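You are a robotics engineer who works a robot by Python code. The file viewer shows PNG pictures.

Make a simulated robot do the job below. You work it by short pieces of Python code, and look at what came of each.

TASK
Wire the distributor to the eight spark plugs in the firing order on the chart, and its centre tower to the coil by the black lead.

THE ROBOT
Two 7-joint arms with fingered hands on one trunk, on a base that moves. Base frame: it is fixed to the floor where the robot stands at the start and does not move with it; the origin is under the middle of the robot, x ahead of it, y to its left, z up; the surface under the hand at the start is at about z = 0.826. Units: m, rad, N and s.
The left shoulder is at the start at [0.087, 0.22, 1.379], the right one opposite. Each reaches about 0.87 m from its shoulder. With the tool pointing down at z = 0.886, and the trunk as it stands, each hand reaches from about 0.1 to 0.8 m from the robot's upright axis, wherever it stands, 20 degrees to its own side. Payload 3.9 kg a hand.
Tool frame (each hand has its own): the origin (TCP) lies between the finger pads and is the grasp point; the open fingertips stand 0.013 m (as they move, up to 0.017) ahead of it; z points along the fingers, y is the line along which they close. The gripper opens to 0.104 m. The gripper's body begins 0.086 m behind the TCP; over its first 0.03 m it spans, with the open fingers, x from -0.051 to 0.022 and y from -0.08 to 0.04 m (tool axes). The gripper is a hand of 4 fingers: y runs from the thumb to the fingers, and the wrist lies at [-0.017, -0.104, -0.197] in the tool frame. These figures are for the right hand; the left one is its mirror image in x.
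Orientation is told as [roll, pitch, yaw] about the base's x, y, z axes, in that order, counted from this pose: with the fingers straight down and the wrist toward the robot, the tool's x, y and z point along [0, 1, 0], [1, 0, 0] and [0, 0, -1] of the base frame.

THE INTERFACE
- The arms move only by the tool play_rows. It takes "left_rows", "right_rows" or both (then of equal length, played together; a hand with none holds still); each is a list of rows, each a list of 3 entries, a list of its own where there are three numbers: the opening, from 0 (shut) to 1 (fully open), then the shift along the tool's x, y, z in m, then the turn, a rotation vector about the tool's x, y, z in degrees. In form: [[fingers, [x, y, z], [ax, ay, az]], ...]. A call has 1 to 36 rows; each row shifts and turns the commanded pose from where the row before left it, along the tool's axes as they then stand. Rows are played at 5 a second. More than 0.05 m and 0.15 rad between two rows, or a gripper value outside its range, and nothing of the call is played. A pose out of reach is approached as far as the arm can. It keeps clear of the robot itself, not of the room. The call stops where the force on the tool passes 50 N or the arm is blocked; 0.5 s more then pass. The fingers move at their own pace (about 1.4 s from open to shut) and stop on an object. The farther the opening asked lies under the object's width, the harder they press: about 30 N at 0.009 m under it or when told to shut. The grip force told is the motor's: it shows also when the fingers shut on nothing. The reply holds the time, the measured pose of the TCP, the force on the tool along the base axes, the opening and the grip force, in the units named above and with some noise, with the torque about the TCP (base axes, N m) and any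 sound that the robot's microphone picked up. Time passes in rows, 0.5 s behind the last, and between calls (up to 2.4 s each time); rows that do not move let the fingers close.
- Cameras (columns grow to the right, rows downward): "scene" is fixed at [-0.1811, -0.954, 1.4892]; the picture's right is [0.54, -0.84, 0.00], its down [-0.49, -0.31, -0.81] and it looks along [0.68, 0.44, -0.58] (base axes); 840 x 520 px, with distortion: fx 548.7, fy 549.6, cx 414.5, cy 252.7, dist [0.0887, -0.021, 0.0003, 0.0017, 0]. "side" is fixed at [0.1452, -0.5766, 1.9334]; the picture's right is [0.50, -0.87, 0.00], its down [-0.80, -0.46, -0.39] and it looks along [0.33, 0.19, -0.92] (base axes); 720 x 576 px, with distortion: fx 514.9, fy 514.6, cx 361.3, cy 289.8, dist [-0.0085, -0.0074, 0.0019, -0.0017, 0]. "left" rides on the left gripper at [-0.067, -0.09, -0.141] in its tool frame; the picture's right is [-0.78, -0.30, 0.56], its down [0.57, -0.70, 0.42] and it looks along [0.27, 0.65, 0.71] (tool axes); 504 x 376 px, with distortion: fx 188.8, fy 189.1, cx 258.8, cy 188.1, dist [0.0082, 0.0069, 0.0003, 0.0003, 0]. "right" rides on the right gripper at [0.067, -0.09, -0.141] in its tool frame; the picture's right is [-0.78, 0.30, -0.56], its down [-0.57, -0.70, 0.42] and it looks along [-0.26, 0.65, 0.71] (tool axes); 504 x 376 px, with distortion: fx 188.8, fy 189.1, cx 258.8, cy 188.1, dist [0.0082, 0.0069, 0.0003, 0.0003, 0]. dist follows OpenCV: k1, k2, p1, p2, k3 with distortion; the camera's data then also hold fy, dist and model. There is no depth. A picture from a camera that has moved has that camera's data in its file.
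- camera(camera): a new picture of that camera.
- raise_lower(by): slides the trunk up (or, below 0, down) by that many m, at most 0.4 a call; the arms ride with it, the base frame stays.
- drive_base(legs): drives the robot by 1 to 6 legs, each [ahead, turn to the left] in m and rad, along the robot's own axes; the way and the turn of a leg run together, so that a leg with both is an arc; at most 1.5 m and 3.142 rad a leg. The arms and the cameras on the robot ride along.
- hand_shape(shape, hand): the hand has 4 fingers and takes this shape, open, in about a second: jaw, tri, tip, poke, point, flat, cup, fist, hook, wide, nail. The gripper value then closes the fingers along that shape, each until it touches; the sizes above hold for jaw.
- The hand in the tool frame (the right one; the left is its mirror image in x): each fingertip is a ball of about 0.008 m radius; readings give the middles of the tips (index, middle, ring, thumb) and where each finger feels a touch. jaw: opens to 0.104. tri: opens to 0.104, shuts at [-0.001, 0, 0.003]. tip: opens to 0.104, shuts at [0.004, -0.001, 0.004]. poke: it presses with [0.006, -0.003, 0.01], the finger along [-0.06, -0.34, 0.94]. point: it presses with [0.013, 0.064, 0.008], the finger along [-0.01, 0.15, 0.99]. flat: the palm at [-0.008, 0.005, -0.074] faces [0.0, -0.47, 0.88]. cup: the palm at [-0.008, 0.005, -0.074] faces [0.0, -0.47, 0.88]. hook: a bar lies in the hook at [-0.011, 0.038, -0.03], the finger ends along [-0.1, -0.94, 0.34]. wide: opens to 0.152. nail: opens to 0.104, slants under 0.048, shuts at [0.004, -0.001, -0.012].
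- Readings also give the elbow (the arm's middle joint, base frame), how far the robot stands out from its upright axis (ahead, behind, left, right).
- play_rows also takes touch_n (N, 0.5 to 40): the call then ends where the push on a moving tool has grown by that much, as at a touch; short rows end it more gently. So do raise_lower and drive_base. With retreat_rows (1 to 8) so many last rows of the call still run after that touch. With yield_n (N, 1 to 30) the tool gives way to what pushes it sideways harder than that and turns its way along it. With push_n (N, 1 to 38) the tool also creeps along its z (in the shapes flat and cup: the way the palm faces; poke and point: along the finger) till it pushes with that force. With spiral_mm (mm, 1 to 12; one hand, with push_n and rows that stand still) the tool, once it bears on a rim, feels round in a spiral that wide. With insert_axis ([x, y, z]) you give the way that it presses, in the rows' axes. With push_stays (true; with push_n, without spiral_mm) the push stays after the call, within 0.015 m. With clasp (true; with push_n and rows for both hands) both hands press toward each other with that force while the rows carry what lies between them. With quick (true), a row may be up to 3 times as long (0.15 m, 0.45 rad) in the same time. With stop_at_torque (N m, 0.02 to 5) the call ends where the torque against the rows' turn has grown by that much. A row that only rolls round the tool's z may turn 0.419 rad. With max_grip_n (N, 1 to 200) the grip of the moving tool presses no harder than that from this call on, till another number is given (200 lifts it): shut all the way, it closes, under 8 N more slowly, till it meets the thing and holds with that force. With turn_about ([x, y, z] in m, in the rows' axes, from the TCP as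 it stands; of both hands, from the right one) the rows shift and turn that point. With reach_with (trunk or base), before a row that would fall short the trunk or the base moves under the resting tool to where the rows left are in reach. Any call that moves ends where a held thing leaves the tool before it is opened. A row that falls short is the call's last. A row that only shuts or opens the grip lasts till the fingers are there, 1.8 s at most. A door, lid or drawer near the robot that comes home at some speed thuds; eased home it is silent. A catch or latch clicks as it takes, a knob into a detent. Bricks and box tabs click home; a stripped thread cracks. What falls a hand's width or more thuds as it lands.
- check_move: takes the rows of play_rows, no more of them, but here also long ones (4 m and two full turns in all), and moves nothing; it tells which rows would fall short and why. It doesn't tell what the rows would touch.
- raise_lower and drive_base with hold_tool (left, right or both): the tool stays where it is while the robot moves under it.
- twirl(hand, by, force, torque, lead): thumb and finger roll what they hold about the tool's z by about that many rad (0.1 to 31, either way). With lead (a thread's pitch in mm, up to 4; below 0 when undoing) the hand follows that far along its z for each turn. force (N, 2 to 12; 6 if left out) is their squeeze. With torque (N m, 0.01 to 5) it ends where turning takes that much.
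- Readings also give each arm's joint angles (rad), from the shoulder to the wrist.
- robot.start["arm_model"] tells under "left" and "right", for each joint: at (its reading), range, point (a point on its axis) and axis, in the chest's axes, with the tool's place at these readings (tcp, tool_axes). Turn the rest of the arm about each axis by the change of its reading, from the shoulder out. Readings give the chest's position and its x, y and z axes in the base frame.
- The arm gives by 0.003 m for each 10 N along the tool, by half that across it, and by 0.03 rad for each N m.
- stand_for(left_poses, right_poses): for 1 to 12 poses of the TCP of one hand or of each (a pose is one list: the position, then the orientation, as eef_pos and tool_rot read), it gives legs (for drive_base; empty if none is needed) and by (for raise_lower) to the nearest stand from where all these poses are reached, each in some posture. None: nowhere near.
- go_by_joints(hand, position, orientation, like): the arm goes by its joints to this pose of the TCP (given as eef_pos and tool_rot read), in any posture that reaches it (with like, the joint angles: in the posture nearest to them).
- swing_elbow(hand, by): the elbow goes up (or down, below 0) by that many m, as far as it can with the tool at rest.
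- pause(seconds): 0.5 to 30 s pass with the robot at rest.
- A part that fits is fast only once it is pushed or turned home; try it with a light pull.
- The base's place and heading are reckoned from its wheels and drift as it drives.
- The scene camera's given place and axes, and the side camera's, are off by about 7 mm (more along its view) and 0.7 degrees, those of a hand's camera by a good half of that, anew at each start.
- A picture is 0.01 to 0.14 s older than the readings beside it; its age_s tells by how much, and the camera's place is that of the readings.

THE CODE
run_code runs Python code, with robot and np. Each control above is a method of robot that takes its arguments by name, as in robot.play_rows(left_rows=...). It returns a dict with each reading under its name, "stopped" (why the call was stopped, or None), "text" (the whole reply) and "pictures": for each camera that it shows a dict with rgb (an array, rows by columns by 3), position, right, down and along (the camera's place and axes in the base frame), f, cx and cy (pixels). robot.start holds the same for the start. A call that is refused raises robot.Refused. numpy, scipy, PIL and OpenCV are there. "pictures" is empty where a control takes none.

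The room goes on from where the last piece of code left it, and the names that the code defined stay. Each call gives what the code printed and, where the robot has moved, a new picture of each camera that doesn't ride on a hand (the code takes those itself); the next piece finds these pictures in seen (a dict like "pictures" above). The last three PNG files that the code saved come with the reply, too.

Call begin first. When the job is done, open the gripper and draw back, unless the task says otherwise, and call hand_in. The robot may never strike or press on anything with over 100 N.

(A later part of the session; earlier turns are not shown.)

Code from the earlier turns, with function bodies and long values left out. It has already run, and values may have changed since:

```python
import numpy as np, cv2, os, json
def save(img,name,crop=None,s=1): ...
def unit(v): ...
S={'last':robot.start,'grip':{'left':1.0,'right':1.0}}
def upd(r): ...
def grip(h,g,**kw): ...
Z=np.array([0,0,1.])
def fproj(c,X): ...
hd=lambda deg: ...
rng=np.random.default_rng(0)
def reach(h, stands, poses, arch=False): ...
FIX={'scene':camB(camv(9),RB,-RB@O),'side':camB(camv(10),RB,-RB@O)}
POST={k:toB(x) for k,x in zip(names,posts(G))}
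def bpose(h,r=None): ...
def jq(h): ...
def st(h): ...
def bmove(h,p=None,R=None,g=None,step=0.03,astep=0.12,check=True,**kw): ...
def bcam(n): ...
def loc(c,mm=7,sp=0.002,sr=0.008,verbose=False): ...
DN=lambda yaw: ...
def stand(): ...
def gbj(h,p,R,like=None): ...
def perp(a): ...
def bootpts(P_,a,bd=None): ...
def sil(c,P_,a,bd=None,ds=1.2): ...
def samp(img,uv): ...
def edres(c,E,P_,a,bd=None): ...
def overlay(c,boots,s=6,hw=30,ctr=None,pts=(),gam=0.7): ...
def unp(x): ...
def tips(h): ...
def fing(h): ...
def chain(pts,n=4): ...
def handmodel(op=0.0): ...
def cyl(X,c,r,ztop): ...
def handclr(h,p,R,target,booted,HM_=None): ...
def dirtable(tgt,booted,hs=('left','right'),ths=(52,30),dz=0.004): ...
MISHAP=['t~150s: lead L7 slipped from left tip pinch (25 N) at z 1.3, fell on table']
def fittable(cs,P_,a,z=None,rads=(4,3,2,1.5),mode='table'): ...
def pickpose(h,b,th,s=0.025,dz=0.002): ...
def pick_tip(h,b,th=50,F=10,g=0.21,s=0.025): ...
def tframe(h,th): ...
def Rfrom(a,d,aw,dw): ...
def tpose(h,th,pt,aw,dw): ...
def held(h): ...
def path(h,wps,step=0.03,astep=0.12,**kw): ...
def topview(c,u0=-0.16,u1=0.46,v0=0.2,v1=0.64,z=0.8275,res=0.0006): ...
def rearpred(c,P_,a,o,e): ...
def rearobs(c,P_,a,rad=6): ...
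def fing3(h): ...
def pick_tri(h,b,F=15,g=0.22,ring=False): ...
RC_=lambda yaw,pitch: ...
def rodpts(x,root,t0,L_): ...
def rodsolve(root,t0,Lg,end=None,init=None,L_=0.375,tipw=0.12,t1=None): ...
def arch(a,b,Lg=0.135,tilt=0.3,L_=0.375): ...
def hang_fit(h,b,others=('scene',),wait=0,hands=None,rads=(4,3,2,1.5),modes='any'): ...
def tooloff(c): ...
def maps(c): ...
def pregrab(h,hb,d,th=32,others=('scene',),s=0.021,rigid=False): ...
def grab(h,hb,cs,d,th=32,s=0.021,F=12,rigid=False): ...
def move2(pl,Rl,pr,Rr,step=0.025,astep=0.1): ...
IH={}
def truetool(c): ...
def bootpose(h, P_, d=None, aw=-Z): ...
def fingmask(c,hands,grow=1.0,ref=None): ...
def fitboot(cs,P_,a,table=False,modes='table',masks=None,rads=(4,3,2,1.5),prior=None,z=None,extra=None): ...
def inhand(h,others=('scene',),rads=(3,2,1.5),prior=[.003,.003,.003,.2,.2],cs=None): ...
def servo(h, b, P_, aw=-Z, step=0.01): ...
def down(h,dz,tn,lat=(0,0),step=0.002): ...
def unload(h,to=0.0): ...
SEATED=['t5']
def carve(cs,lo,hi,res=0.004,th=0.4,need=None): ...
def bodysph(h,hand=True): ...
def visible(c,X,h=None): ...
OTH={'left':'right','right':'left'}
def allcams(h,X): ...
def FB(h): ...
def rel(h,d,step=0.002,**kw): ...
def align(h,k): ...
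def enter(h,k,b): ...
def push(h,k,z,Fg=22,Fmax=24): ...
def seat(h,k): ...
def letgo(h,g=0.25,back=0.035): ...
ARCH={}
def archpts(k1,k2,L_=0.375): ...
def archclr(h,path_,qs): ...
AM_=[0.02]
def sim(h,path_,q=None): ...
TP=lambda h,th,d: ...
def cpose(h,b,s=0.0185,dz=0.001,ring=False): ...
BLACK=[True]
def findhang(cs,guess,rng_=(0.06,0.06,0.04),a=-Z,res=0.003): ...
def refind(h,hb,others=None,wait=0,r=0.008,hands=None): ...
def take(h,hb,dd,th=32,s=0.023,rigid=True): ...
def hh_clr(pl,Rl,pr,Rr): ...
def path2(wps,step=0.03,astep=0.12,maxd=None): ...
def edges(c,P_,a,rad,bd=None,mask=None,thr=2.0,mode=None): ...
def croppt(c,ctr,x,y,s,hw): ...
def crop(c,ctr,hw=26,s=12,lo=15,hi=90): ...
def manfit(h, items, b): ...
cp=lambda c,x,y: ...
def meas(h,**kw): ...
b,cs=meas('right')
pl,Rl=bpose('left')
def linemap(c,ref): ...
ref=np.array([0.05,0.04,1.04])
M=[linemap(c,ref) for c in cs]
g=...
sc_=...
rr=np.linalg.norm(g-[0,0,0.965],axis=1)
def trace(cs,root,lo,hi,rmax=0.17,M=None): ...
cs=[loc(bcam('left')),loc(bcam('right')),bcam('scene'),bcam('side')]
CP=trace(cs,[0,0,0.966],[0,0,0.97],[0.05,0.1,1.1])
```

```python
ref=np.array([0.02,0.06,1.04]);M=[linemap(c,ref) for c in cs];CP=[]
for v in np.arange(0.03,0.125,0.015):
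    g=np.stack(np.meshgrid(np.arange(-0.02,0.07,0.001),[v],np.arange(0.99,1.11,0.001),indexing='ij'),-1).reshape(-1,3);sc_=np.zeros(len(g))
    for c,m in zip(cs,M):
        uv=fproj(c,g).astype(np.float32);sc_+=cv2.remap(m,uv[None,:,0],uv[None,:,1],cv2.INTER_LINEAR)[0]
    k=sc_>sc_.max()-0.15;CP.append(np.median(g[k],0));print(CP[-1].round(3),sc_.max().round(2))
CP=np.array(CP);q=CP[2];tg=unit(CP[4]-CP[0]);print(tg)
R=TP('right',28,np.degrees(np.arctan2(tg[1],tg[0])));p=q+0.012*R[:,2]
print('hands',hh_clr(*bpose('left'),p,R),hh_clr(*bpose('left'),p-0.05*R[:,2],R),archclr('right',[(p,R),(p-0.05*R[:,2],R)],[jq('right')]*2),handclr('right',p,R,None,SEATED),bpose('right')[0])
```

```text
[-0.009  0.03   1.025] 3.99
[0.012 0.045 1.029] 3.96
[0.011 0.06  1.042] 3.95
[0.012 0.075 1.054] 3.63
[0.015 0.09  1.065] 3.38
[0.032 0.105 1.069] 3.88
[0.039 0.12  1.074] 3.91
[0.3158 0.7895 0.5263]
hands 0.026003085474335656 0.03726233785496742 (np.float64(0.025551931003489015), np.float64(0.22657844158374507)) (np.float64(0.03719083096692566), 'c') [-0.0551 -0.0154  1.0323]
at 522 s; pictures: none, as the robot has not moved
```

```python
R=TP('right',28,75);p=q+0.013*R[:,2];grip('right',0.4);AM_[0]=0.0
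p0,R0_=bpose('right');path('right',[(p0+[0.0,0.0,0.06],R0_),(p-0.065*R[:,2],R),(p,R)],0.02);print(st('right'))
c0=bcam('left')
grip('right',0.0,max_grip_n=4);print(fing3('right'))
c1=bcam('left');c2=bcam('right');pr=bpose('right')[0]
save(np.hstack([crop(c,pr+[0,0,0.01],45,4,10,140) for c in(c0,c1,c2)]),'b.png')
```

```text
right p[0.0112 0.0674 1.0313] F[ 0.3  0.3 -0.5] w0.0414 gf0.0 q[ 0.3  0.3 -0.5  2.2  0.4 -1.4  0.8] elb[-0.41 -0.06  1.01] clr0.178 stop=None
w0.0 gf3.9 tips [6.8, 5.2, 4.0][-11.0, 3.6, 4.0][0.0, -8.1, 2.6] touch NoneNoneNoneNone
at 528 s; pictures: scene, side, b.png
```

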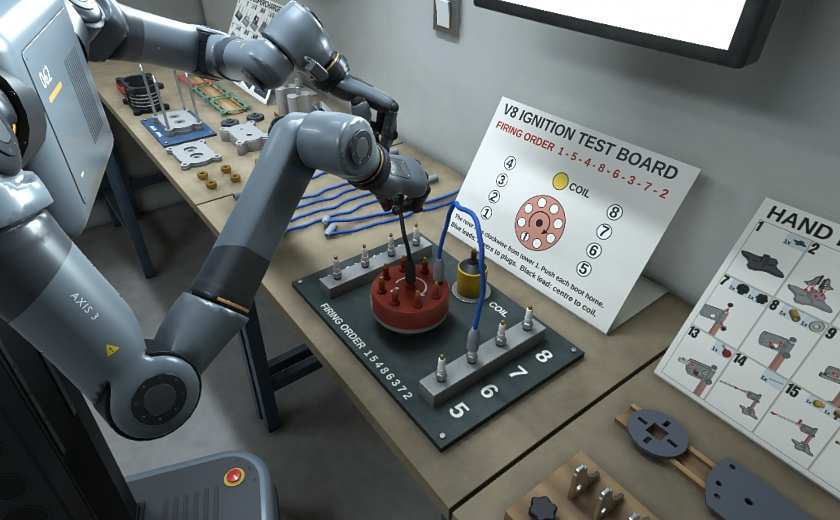

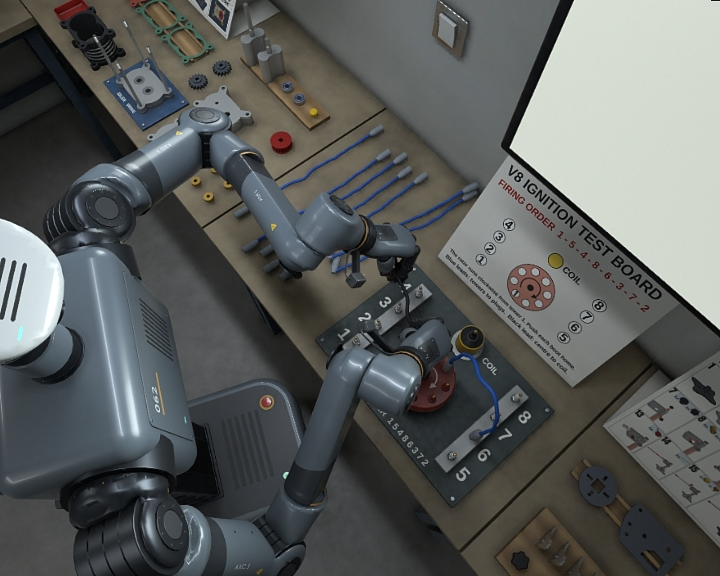

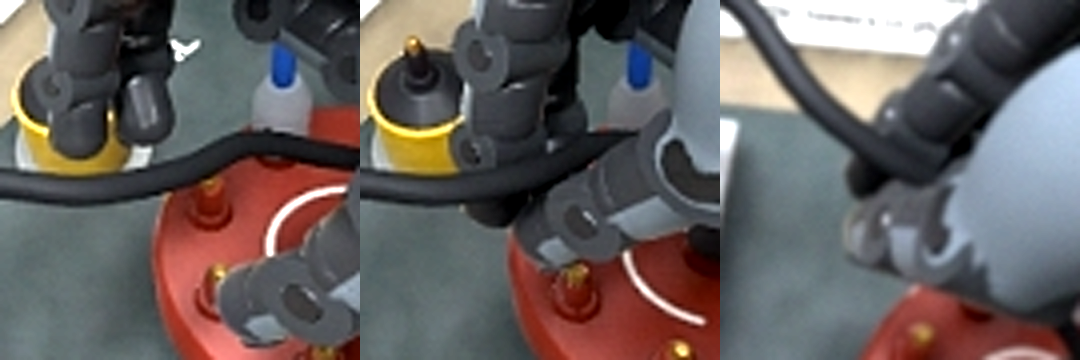

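```python
pl,Rl=bpose('left');bmove('left',pl+[0,0.005,-0.03],Rl,step=0.01);grip('left',0.42)
path('left',[(pl+[0.0,0.03,0.03],Rl),([0.07,0.30,1.07],TP('left',25,-100))],0.02)
upd(robot.pause(seconds=2))
def search(h,g0,rng_,axes,res=0.004):
    cs=[loc(bcam('left')),loc(bcam('right')),bcam('scene'),bcam('side')]
    for it in range(2):
        cv_=[c for c in cs if visible(c,g0,h) and (c['name'] in FIX or np.linalg.norm(c['position']-g0)<0.5)]
        hb,s_=max((findhang(cv_,g0,rng_,a=unit(a),res=res) for a in axes),key=lambda t:t[1]);g0=hb[0]-0.02*hb[1];rng_=(0.025,)*3
    hb=fitboot(cv_,*hb,modes='any',rads=(4,3,2,1.5),prior=[.02,.02,.02,.3,.3]);print(hb,round(s_,2),[c['name'] for c in cv_],S['fit'])
    S['im']=[overlay(c,[hb],4,30) for c in cv_];return hb
hb=search('left',np.array([0.05,0.22,0.98]),(0.06,0.05,0.06),([0.15,0.55,-0.8],[0.2,0.8,-0.55],[0,0,-1]))
save(np.hstack(S['im']),'b.png')
```

```text
(array([0.058 , 0.2482, 0.9719]), array([ 0.2084,  0.7458, -0.6328])) 2.55 ['left', 'right', 'side'] [(65, 0.33, False), (52, 0.17, False), (30, 0.22, False)]
at 536 s; pictures: scene, side, b.png
```

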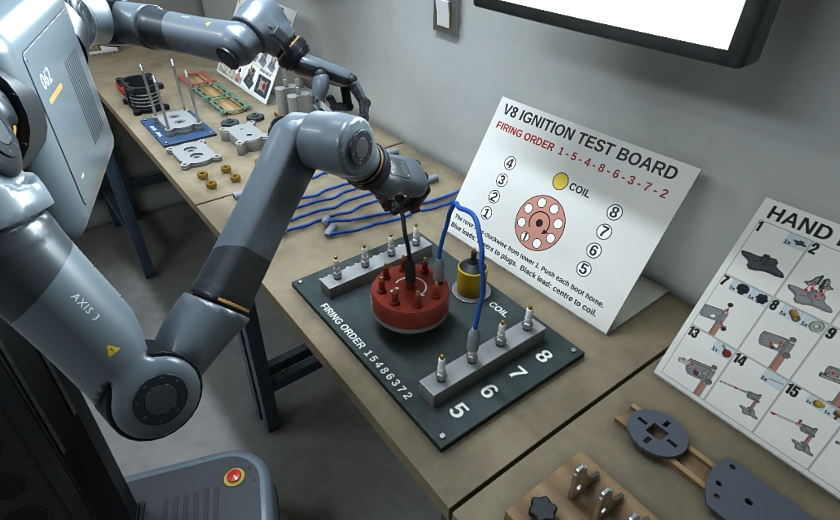

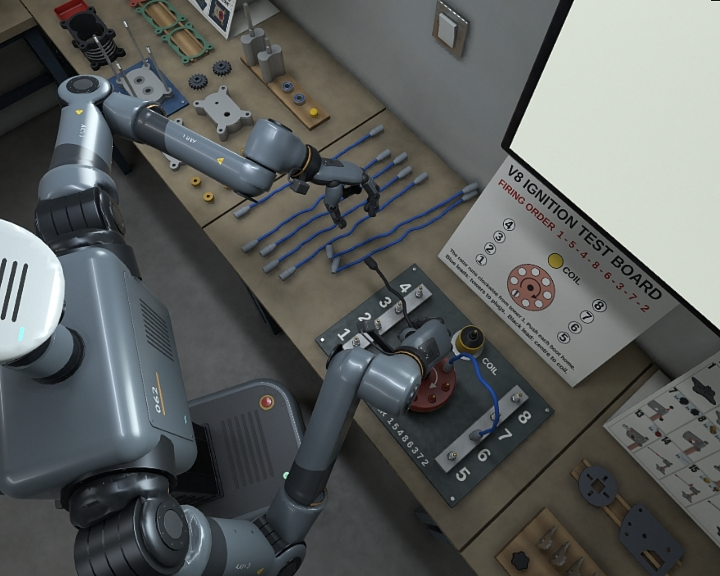

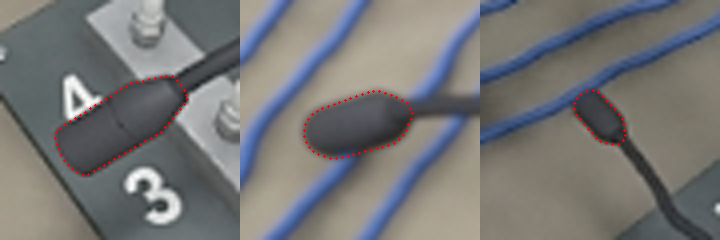

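```python
def bestdir(h,hb,ds,th=28,s=0.02):
    out=[]
    for dd in ds:
        p,R=tpose(h,th,hb[0]-s*hb[1],hb[1],hd(dd));d=hd(dd);d=unit(d-(d@hb[1])*hb[1]);o=bpose(OTH[h])
        f=(lambda p:hh_clr(p,R,*o)) if h=='left' else (lambda p:hh_clr(*o,p,R))
        out.append((dd,round(min(f(p),f(p-0.04*d)),3),round(reach(h,[stand()],[(p,R)])[0][0,0],2)))
    print(out);return out
o_=bestdir('left',hb,(-105,-120,-135,-150,-165))
dd=[d for d,c_,r_ in o_ if c_>0.03 and r_>0.2][0]
take('left',hb,dd,th=28,s=0.019)
```

```text
[(-105, np.float64(0.052), np.float64(0.2)), (-120, np.float64(0.073), np.float64(0.32)), (-135, np.float64(0.078), np.float64(0.45)), (-150, np.float64(0.078), np.float64(0.49)), (-165, np.float64(0.073), np.float64(0.47))]
['left', 'right', 'side']['left', 'right', 'side']hang (array([0.0579, 0.2486, 0.9705]), array([ 0.2056,  0.7561, -0.6213])) 2.92 [(68, 0.31, False), (53, 0.4, False), (30, 0.27, False)] moved 0.0004 1 nlm 29
w0.0106 gf9.1 tips [-7.8, 13.7, 3.7][11.0, 11.0, 4.1][-0.2, -12.9, 2.2] touch [-5.2, 9.4, 2.0][6.5, 7.5, 8.6]None[0.1, -7.1, 3.5]
['left', 'right'] left boot [0.0594 0.2463 0.9692] axis [ 0.215  0.683 -0.698] theta 22.9 ytilt 3.5 mid [0.9 1.3 0.5] [(33, 0.44, False), (36, 0.47, False)] [23, 43] [ 0.3 -0.9  0.1]
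at 544 s; pictures: scene, side, a.png
```

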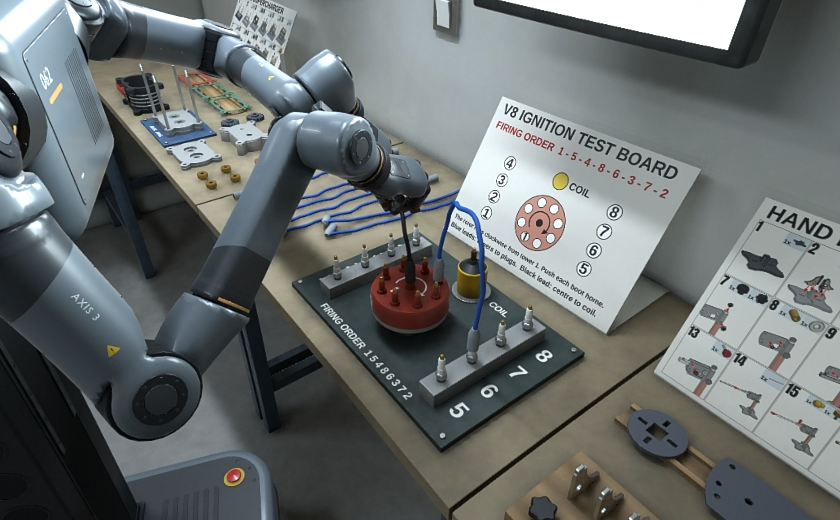

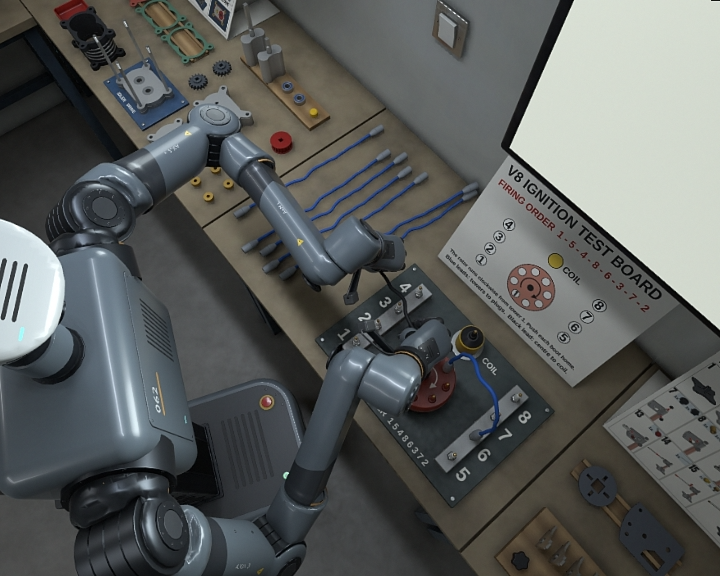

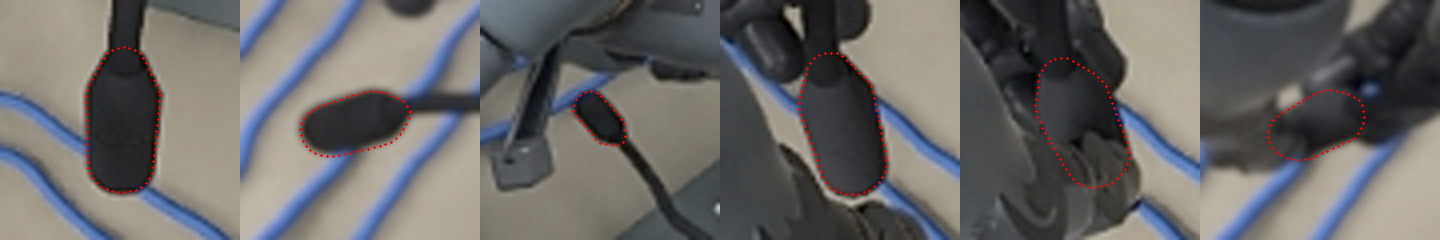

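```python
grip('right',0.4);p,R=bpose('right');AM_[0]=0.0
path('right',[(p-0.06*R[:,2]+[-0.005,0,0],R),([-0.08,0.0,1.12],TP('right',35,55))],0.025)
w1=bootpose('left',[0.11,0.16,0.985],hd(-125));w2=bootpose('left',POST['coil']+[0,0,0.03],hd(-145))
path('left',[w1,w2],0.02);print(st('left'),fing3('left'))
path('right',[([-0.08,-0.0,1.04],TP('right',45,50))],0.025)
b,cs=meas('left',rads=(3,2,1.5),prior=[.003,.003,.003,.15,.15])
save(np.hstack([overlay(c,[b],6,28,gam=0.5,pts=[POST['coil']]) for c in cs]),'b.png')
```

```text
Traceback (most recent call last):
  File "code89", line 3, in <module>
    path('right',[(p-0.06*R[:,2]+[-0.005,0,0],R),([-0.08,0.0,1.12],TP('right',35,55))],0.025)
    ~~~~^^^^^^^^^^^^^^^^^^^^^^^^^^^^^^^^^^^^^^^^^^^^^^^^^^^^^^^^^^^^^^^^^^^^^^^^^^^^^^^^^^^^^
  File "code39", line 14, in path
    if 'every row' not in t: raise Halt('not moved: '+t)
                             ^^^^^^^^^^^^^^^^^^^^^^^^^^^
Halt: not moved: right hand would fall short: row 7 (row 7: the arm would meet the robot's body; short by 0.011 m and 0.035 rad; another posture of the arm reaches the last pose; with reach_with the robot looks for a place from which the rows are in reach)
at 546 s; pictures: scene, side
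```

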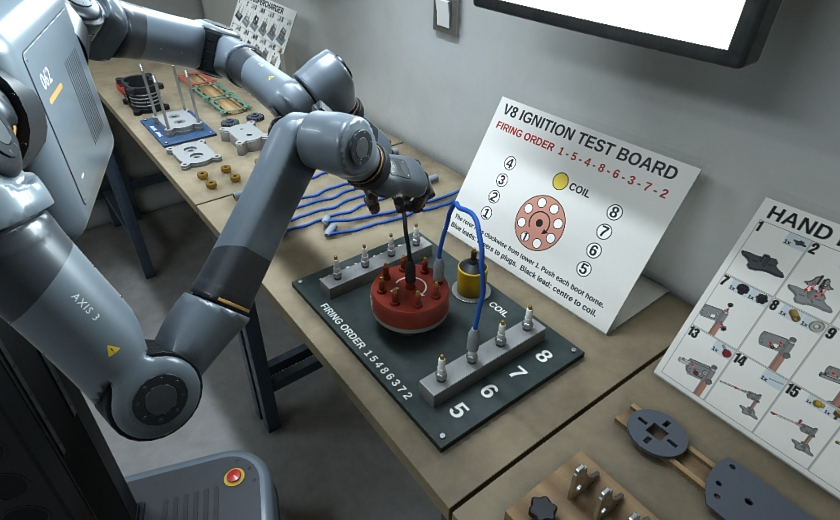

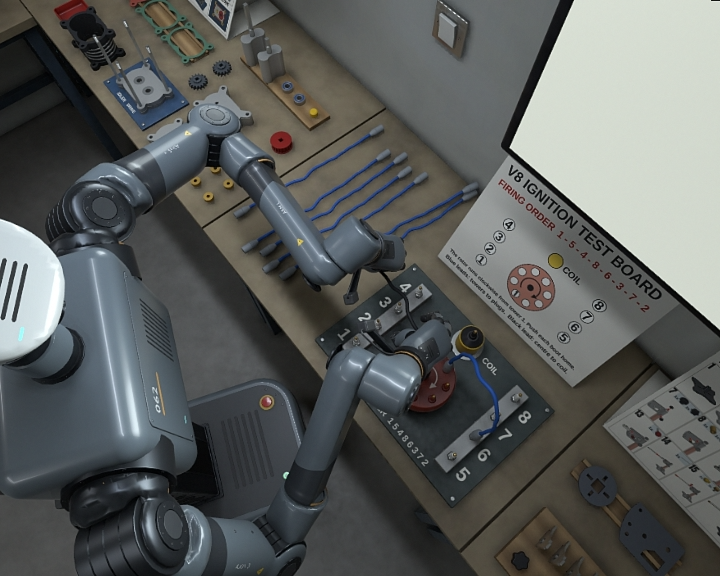

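```python
p,R=bpose('right')
path('right',[(p-0.06*R[:,2]+[-0.005,0,0],R),([0.0,0.01,1.17],TP('right',25,75)),([0.0,-0.1,1.19],TP('right',25,70)),([-0.05,-0.27,1.14],TP('right',30,55))],0.035)
w1=bootpose('left',[0.11,0.16,0.985],hd(-125));w2=bootpose('left',POST['coil']+[0,0,0.03],hd(-145))
path('left',[w1,w2],0.025);print(st('left'),fing3('left'))
path('right',[([-0.15,-0.3,0.97],TP('right',45,40))],0.035);upd(robot.swing_elbow(hand='right',by=-0.15))
b,cs=meas('left',rads=(3,2,1.5),prior=[.003,.003,.003,.15,.15])
save(np.hstack([overlay(c,[b],6,28,gam=0.5,pts=[POST['coil']]) for c in cs]),'b.png')
```

```text
left p[0.1398 0.0013 0.9792] F[ 0.5 -0.2 -0.7] w0.008 gf12.4 q[ 1.   0.5 -0.9  1.3  1.3 -1.   0.3] elb[-0.05  0.41  1.16] clr0.072 stop=None w0.008 gf12.4 tips [-7.6, 13.2, 4.0][11.0, 11.0, 4.1][0.8, -14.0, 3.8] touch [-5.2, 8.9, 2.2][7.1, 7.0, 8.9]None[1.0, -7.3, 2.5]
['left', 'scene'] left boot [0.1388 0.0009 0.9583] axis [-0.031  0.05  -0.998] theta 23.5 ytilt -0.3 mid [2.5 0.6 0.5] [(39, 0.26, False), (39, 0.31, False)] [21, None] [0.5 1.  1.4]
at 555 s; pictures: scene, side, b.png
```

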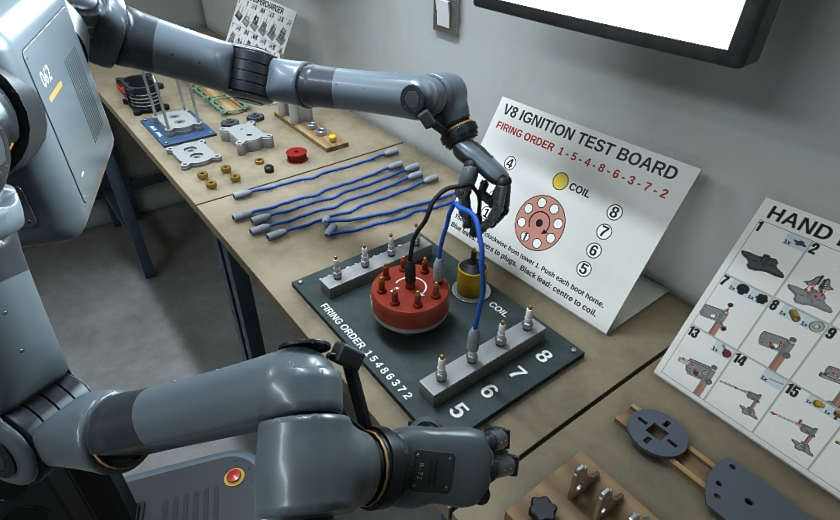

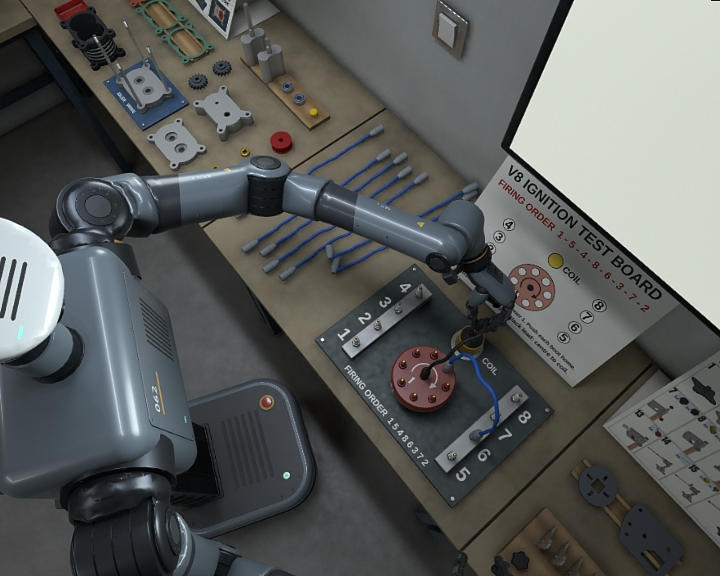

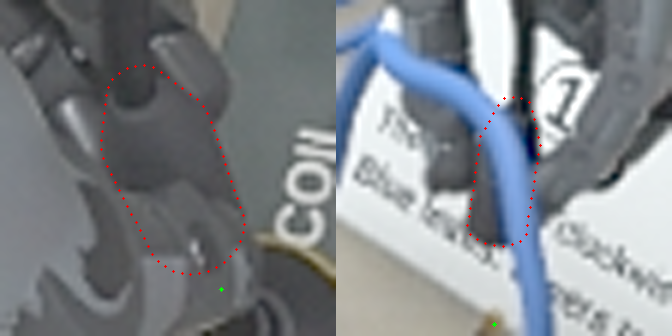

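```python
names='upd save cam bcam loc bpose st fing3 FB stand grip still bmove bfine path path2 move2 gbj rel unload DN TP tpose tframe cpose hd reach handclr archclr archpts hh_clr bestdir rodsolve fproj onz tri overlay crop topview fittable fitboot findhang search refind carve linemap visible allcams fingmask inhand meas manfit pick_tri pregrab grab take bootpose servo align enter push seat letgo solveT'.split()
st('left'); st('right')
```

```text
upd (r)
save (img, name, crop=None, s=1)
cam (n)
bcam (n)
loc (c, mm=7, sp=0.002, sr=0.008, verbose=False)
bpose (h, r=None)
st (h)
fing3 (h)
FB (h)
stand ()
grip (h, g, **kw)
still (h, n=2)
bmove (h, p=None, R=None, g=None, step=0.03, astep=0.12, check=True, **kw)
bfine (h, p, R=None, tol=0.0004, n=3)
path (h, wps, step=0.03, astep=0.12, **kw)
path2 (wps, step=0.03, astep=0.12, maxd=None)
move2 (pl, Rl, pr, Rr, step=0.025, astep=0.1)
gbj (h, p, R, like=None)
rel (h, d, step=0.002, **kw)
unload (h, to=0.0)
DN (yaw)
TP (h, th, d)
tpose (h, th, pt, aw, dw)
tframe (h, th)
cpose (h, b, s=0.0185, dz=0.001, ring=False)
hd (deg)
reach (h, stands, poses, arch=False)
handclr (h, p, R, target, booted, HM_=None)
archclr (h, path_, qs)
archpts (k1, k2, L_=0.375)
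hh_clr (pl, Rl, pr, Rr)
bestdir (h, hb, ds, th=28, s=0.02)
rodsolve (root, t0, Lg, end=None, init=None, L_=0.375, tipw=0.12, t1=None)
fproj (c, X)
onz (c, uv, z)
tri (obs)
overlay (c, boots, s=6, hw=30, ctr=None, pts=(), gam=0.7)
crop (c, ctr, hw=26, s=12, lo=15, hi=90)
topview (c, u0=-0.16, u1=0.46, v0=0.2, v1=0.64, z=0.8275, res=0.0006)
fittable (cs, P_, a, z=None, rads=(4, 3, 2, 1.5), mode='table')
fitboot (cs, P_, a, table=False, modes='table', masks=None, rads=(4, 3, 2, 1.5), prior=None, z=None, extra=None)
findhang (cs, guess, rng_=(0.06, 0.06, 0.04), a=array([-0., -0., -1.]), res=0.003)
search (h, g0, rng_, axes, res=0.004)
refind (h, hb, others=None, wait=0, r=0.008, hands=None)
carve (cs, lo, hi, res=0.004, th=0.4, need=None)
linemap (c, ref)
visible (c, X, h=None)
allcams (h, X)
fingmask (c, hands, grow=1.0, ref=None)
inhand (h, others=('scene',), rads=(3, 2, 1.5), prior=[0.003, 0.003, 0.003, 0.2, 0.2], cs=None)
meas (h, **kw)
manfit (h, items, b)
pick_tri (h, b, F=15, g=0.22, ring=False)
pregrab (h, hb, d, th=32, others=('scene',), s=0.021, rigid=False)
grab (h, hb, cs, d, th=32, s=0.021, F=12, rigid=False)
take (h, hb, dd, th=32, s=0.023, rigid=True)
bootpose (h, P_, d=None, aw=array([-0., -0., -1.]))
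servo (h, b, P_, aw=array([-0., -0., -1.]), step=0.01)
enter (h, k, b)
push (h, k, z, Fg=22, Fmax=24)
seat (h, k)
letgo (h, g=0.25, back=0.035)
solveT (views, fitcal=True)
at 555 s; pictures: none, as the robot has not moved
```

```python
sc=bcam('scene');sd=bcam('side');cl=loc(bcam('left'));cr=loc(bcam('right'))
save(sc['rgb'],'a.png');save(sd['rgb'],'b.png');save(np.hstack([cl['rgb'],cr['rgb']]),'c.png',s=1.5)
print(st('left'));print(st('right'));print(fing3('left'))
```

```text
left p[0.1415 0.0015 0.9788] F[ 0.6 -0.1 -0.3] w0.0086 gf8.9 q[ 1.   0.5 -0.9  1.3  1.3 -1.   0.3] elb[-0.05  0.41  1.16] clr0.073 stop=None
right p[-0.1511 -0.301   0.9696] F[-0.1 -0.5  0.2] w0.0406 gf0.0 q[-0.1  0.2  0.6  2.1  0.8 -1.3  0.4] elb[-0.51 -0.03  0.99] clr0.211 stop=None
w0.0086 gf8.9 tips [-8.5, 13.8, 3.3][11.7, 10.1, 3.4][-0.1, -14.9, 2.6] touch [-4.5, 7.6, 1.7][6.8, 7.9, 8.8]None[0.3, -8.1, 3.2]
at 555 s; pictures: a.png, b.png, c.png
```

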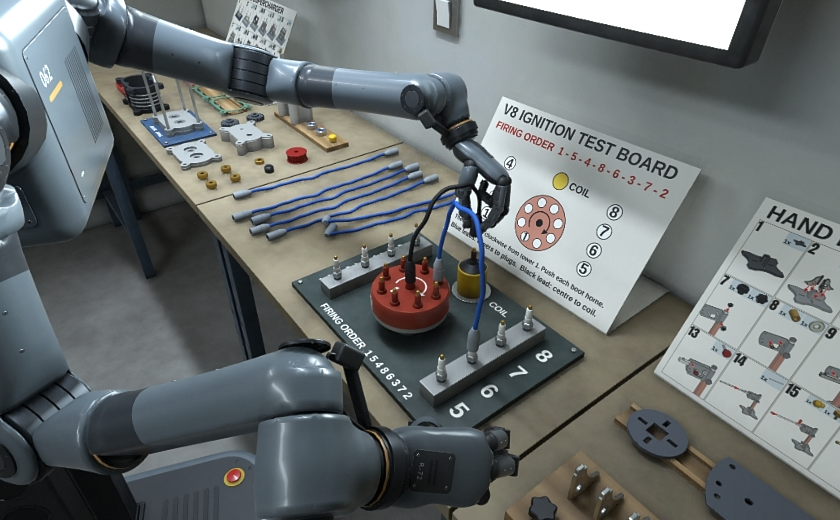

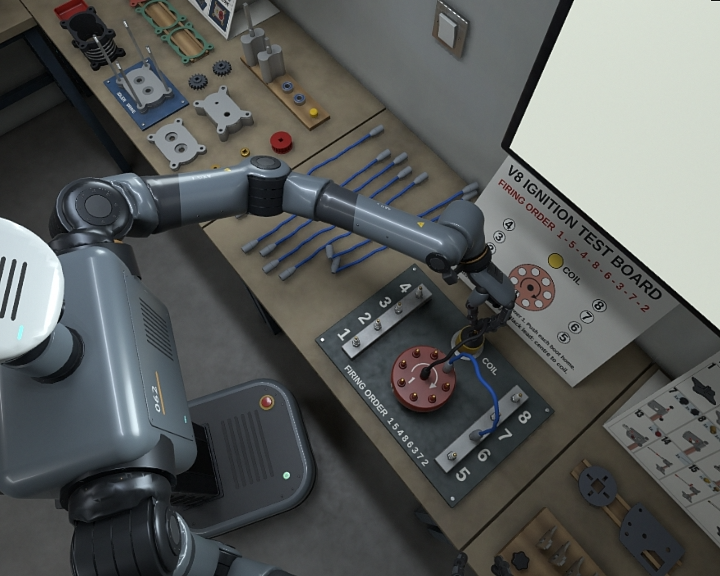

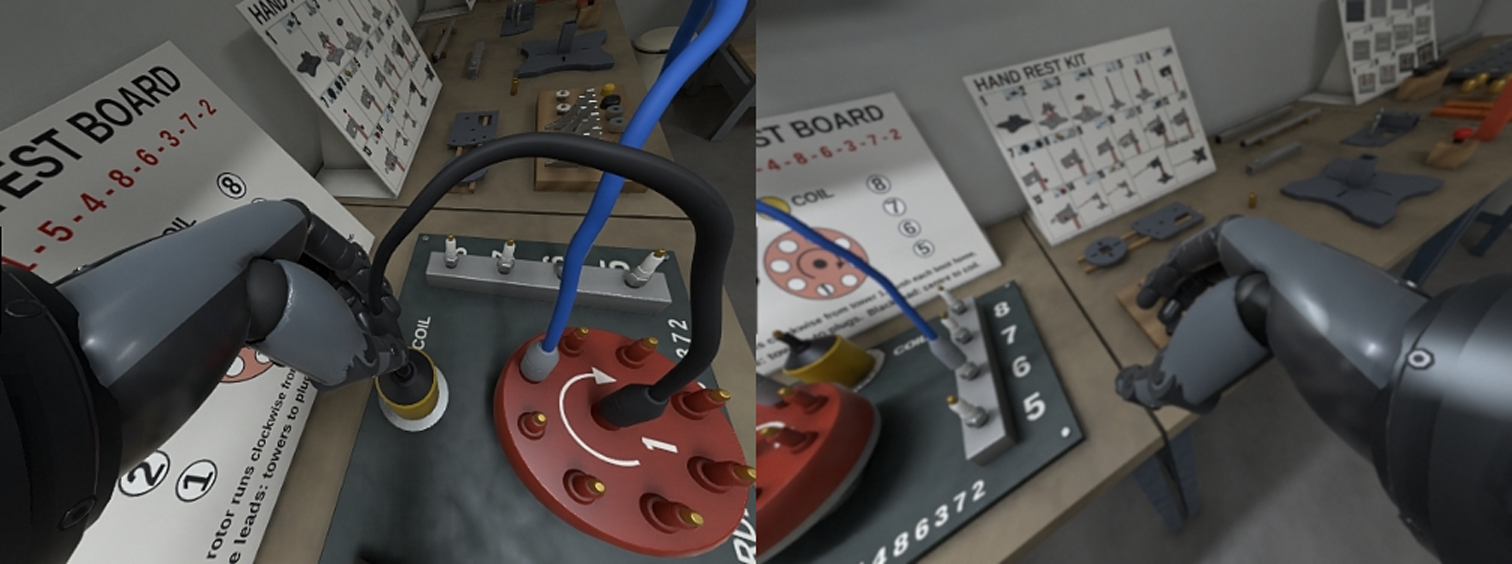

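```python
b=align('left','coil');save(np.hstack(S['im']),'a.png');print(st('left'))
```

```text
['left', 'scene'] left boot [0.1388 0.0009 0.9583] axis [-0.03   0.051 -0.998] theta 23.6 ytilt -0.3 mid [2.6 0.7 0.5] [(40, 0.3, False), (39, 0.34, False)] [21, None] [0.5 1.  1.4]
['left', 'scene'] left boot [ 0.1388 -0.0007  0.9337] axis [-0.043  0.036 -0.998] theta 22.7 ytilt -3.2 mid [1.4 1.  0.6] [(41, 0.32, False), (36, 0.19, False)] [20, None] [0.7 0.8 1.2]
['left', 'scene'] left boot [0.1399 0.0006 0.9336] axis [-0.003  0.029 -1.   ] theta 23.4 ytilt -4.6 mid [-0.5  0.7 -0.1] [(35, 0.2, False), (35, 0.27, False)] [20, None] [ 2.  -0.3  0.8]
left p[0.1395 0.001  0.9546] F[ 0.7  0.2 -1.5] w0.0086 gf8.9 q[ 0.9  0.5 -0.9  1.3  1.2 -0.9  0.3] elb[-0.06  0.43  1.13] clr0.104 stop=None
at 557 s; pictures: scene, side, a.png
```

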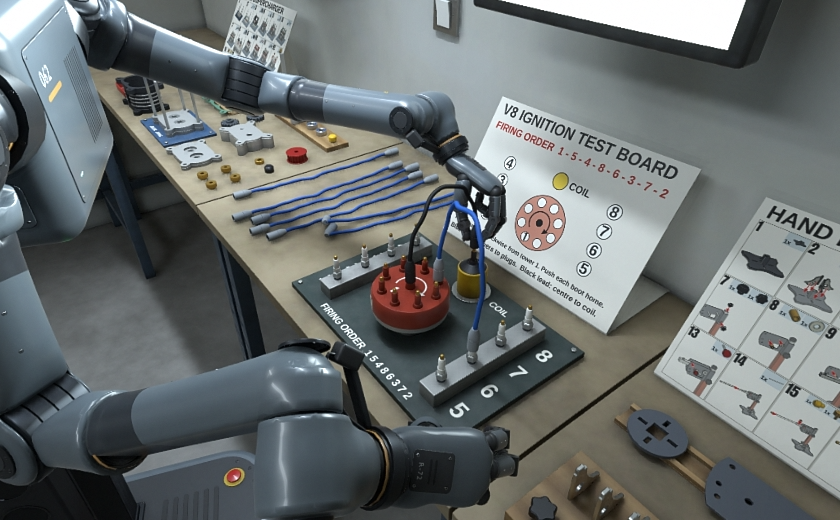

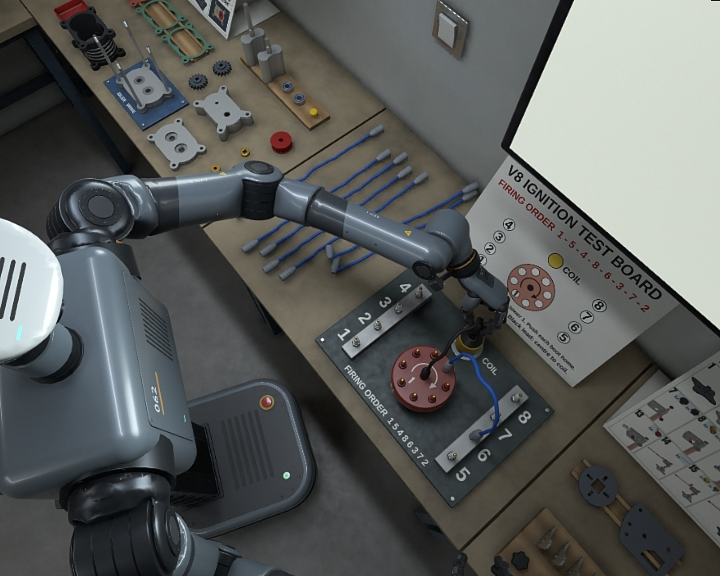

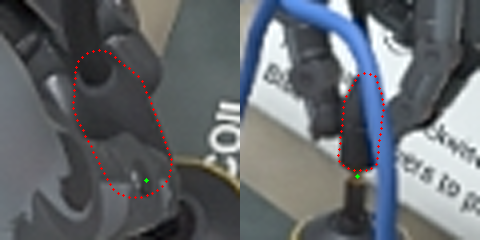

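```python
z=enter('left','coil',b);b2,cs=meas('left');save(np.hstack([overlay(c,[b2],6,30,pts=[POST['coil']]) for c in cs]),'a.png');print(st('left'))
```

```text
entered to -0.0082 [1.  0.2 1. ] []
['left', 'scene'] left boot [0.1398 0.0004 0.9175] axis [-0.116  0.021 -0.993] theta 17.8 ytilt -7.8 mid [ 0.4 -1.4  0.2] [(35, 0.52, False), (33, 0.35, False)] [19, None] [ 1.4  0.6 -2.4]
left p[0.1421 0.0007 0.9378] F[1.  0.2 1. ] w0.007 gf12.4 q[ 0.9  0.5 -0.9  1.3  1.2 -0.8  0.2] elb[-0.06  0.42  1.13] clr0.088 stop=stopped in row 11 (left hand): the force on the tool changed by as much as was asked; the commanded pose now lies on the row's line, as far along as the tool got
at 560 s; pictures: scene, side, a.png
```

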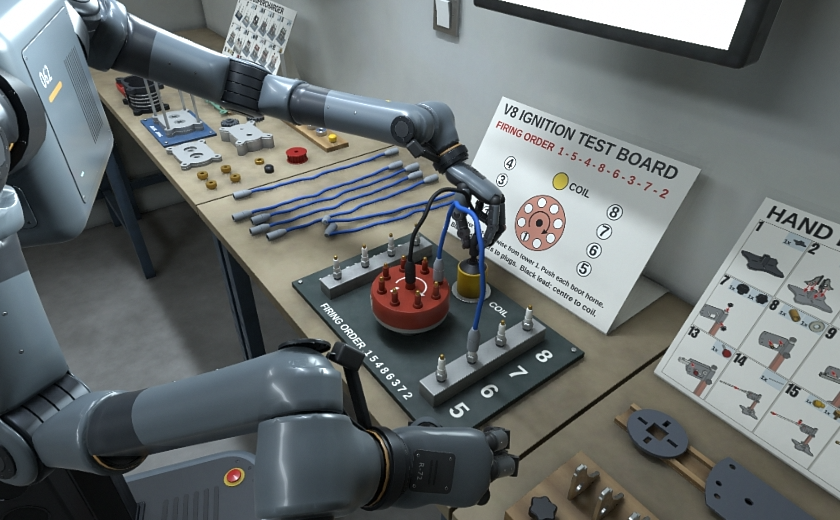

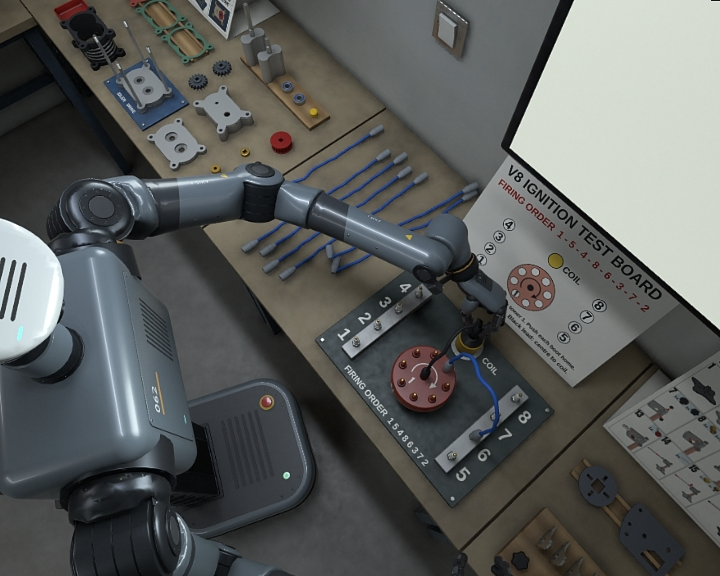

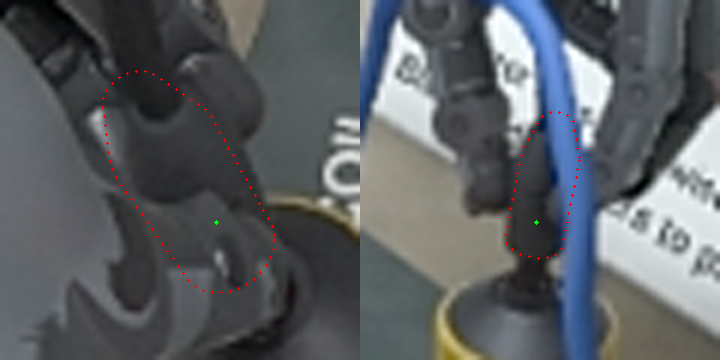

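```python
print(fing3('left'))
c=loc(bcam('left'));sc=bcam('scene')
save(np.hstack([crop(c,POST['coil']+[0,0,0.015],40,8,10,140),crop(sc,POST['coil']+[0,0,0.015],40,8,10,160)]),'a.png')
```

```text
w0.007 gf12.4 tips [-7.9, 11.7, 3.9][10.2, 9.5, 3.5][0.2, -13.8, 3.2] touch [-4.5, 8.1, 1.6][7.0, 6.9, 8.9]None[1.3, -7.2, 2.8]
at 560 s; pictures: a.png
```

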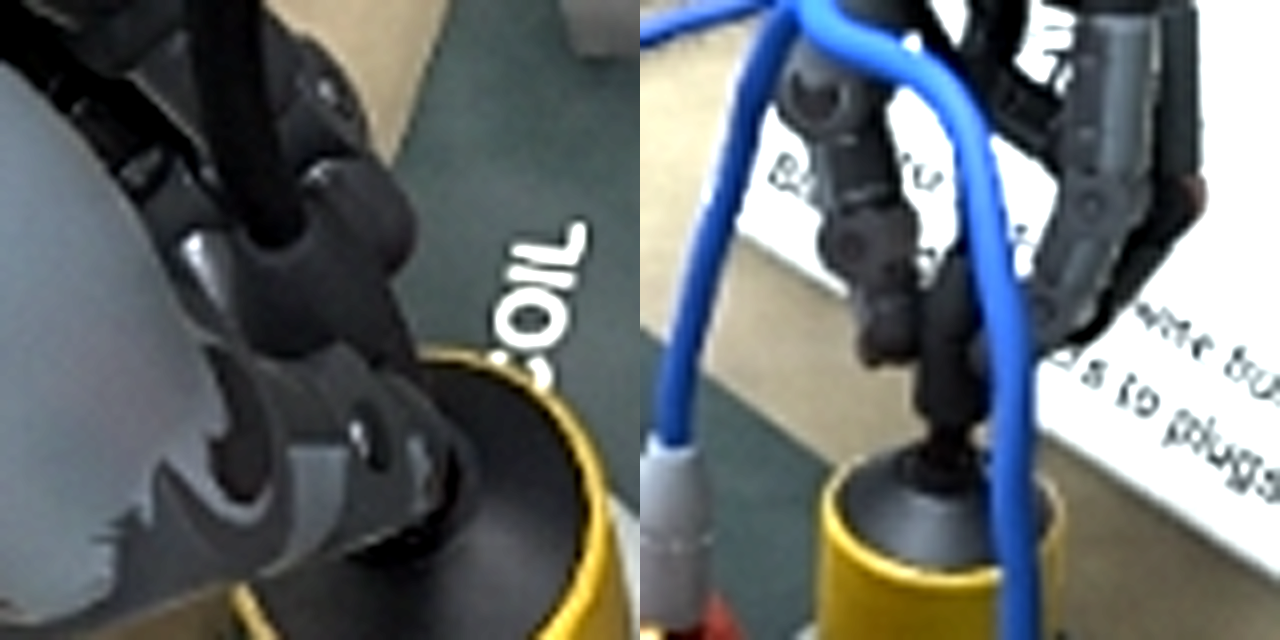

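```python
S['im']=[]
a_=IH['left'][1];p,R=bpose('left');IH['left']=(R.T@(POST['coil']+[0,0,-0.008]-p),R.T@(-Z))
ok=push('left','coil',z);save(np.hstack(S['im']),'a.png');print(ok,st('left'),fing3('left'))
```

```text
push z -0.0118 [-0.   3.   6.5] []
 push z -0.0136 [-1.8  3.2  9.9] []
 push z -0.0143 [-0.8  3.1 13.9] []
 push z -0.0158 [-1.3  5.3 18. ] []
 push z -0.0179 [-0.5  5.4 20.8] []
 push z -0.0204 [-1.8  3.9  4.9] ['heard: snap']
 unload [-0.4 -0.6  0. ]
['left', 'scene'] left boot [ 0.138  -0.0007  0.9017] axis [-0.045  0.019 -0.999] theta 21.0 ytilt -5.7 mid [1.2 1.2 2.7] [(40, 0.55, False), (34, 0.41, True)] [17, None] [-0.3  0.7  0. ]
 pull [-0.5 -0.9 -3.7]['left', 'scene'] left boot [ 0.1377 -0.0009  0.9012] axis [-0.068  0.018 -0.998] theta 20.0 ytilt -6.2 mid [1.  1.6 3.5] [(40, 0.6, False), (34, 0.57, True)] [17, None] [-0.7  0.5  0.5]
 unload [ 1.6 -1.  -0.7]
snap True depth -0.0238
True left p[0.1401 0.0023 0.9257] F[ 1.6 -1.  -0.7] w0.0093 gf16.2 q[ 0.9  0.5 -0.9  1.3  1.2 -0.8  0.2] elb[-0.07  0.42  1.13] clr0.076 stop=None w0.0093 gf16.2 tips [-8.2, 13.4, 4.1][10.9, 10.8, 3.7][0.4, -13.1, 1.9] touch [-6.6, 8.7, 1.4][6.5, 7.6, 8.8]None[-0.5, -6.7, 3.5]
at 575 s; pictures: scene, side, a.png
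```

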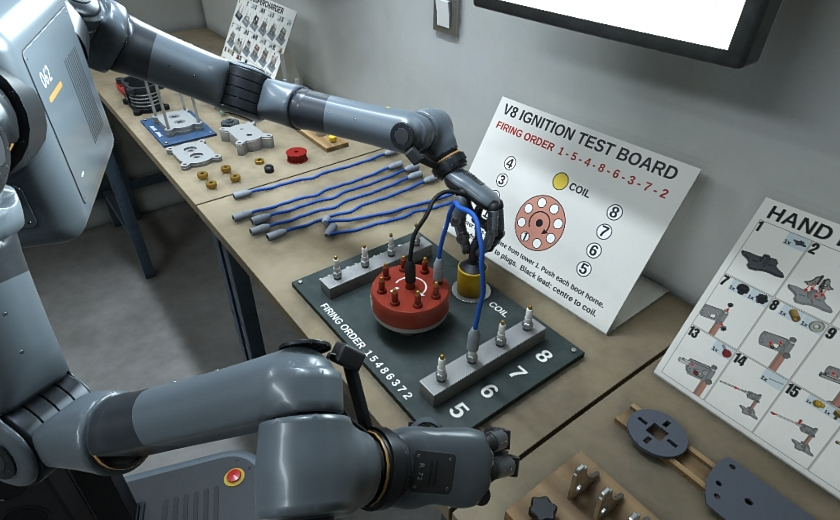

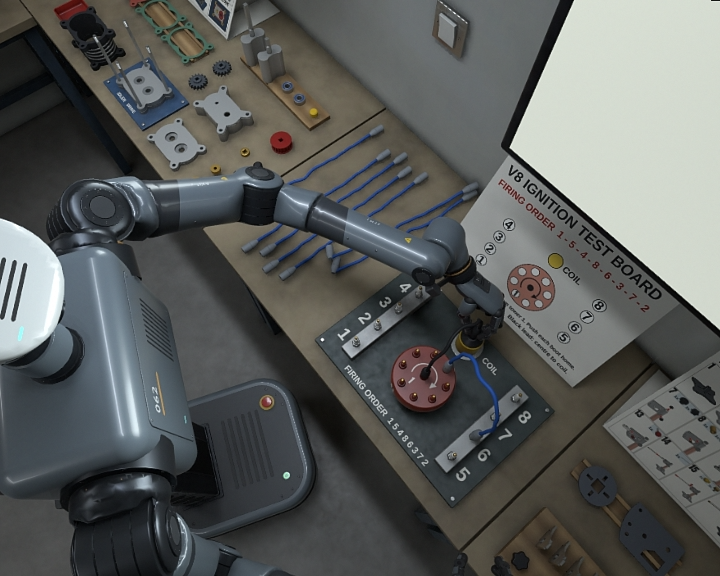

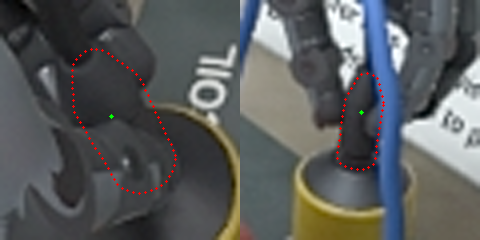

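```python
SEATED.append('coil');letgo('left');p,R=bpose('left');print(st('left'))
path('left',[(p+[-0.005,0.04,0.03],R),([0.08,0.2,1.05],TP('left',20,-120)),([0.0,0.36,1.0],DN(-90))],0.025)
ARCH['c']=archpts('c','coil',0.275);BLACK[0]=False
print(st('left'));c=loc(bcam('left'));print(c['nlm']);save(c['rgb'],'a.png',s=2);save(topview(bcam('side')),'b.png');save(topview(c),'c.png')
```

```text
left p[0.1525 0.0151 0.9587] F[-0.1 -1.   0.1] w0.0265 gf0.0 q[ 0.9  0.5 -0.8  1.3  1.2 -0.9  0.2] elb[-0.06  0.43  1.14] clr0.099 stop=None
left p[0.001  0.3584 0.9995] F[ 0.  -0.3 -0.7] w0.0265 gf0.0 q[-0.2  1.6 -0.   2.3  1.9 -0.8 -0.7] elb[-0.21  0.72  1.28] clr0.257 stop=None
19
at 582 s; pictures: scene, side, a.png, b.png, c.png
```

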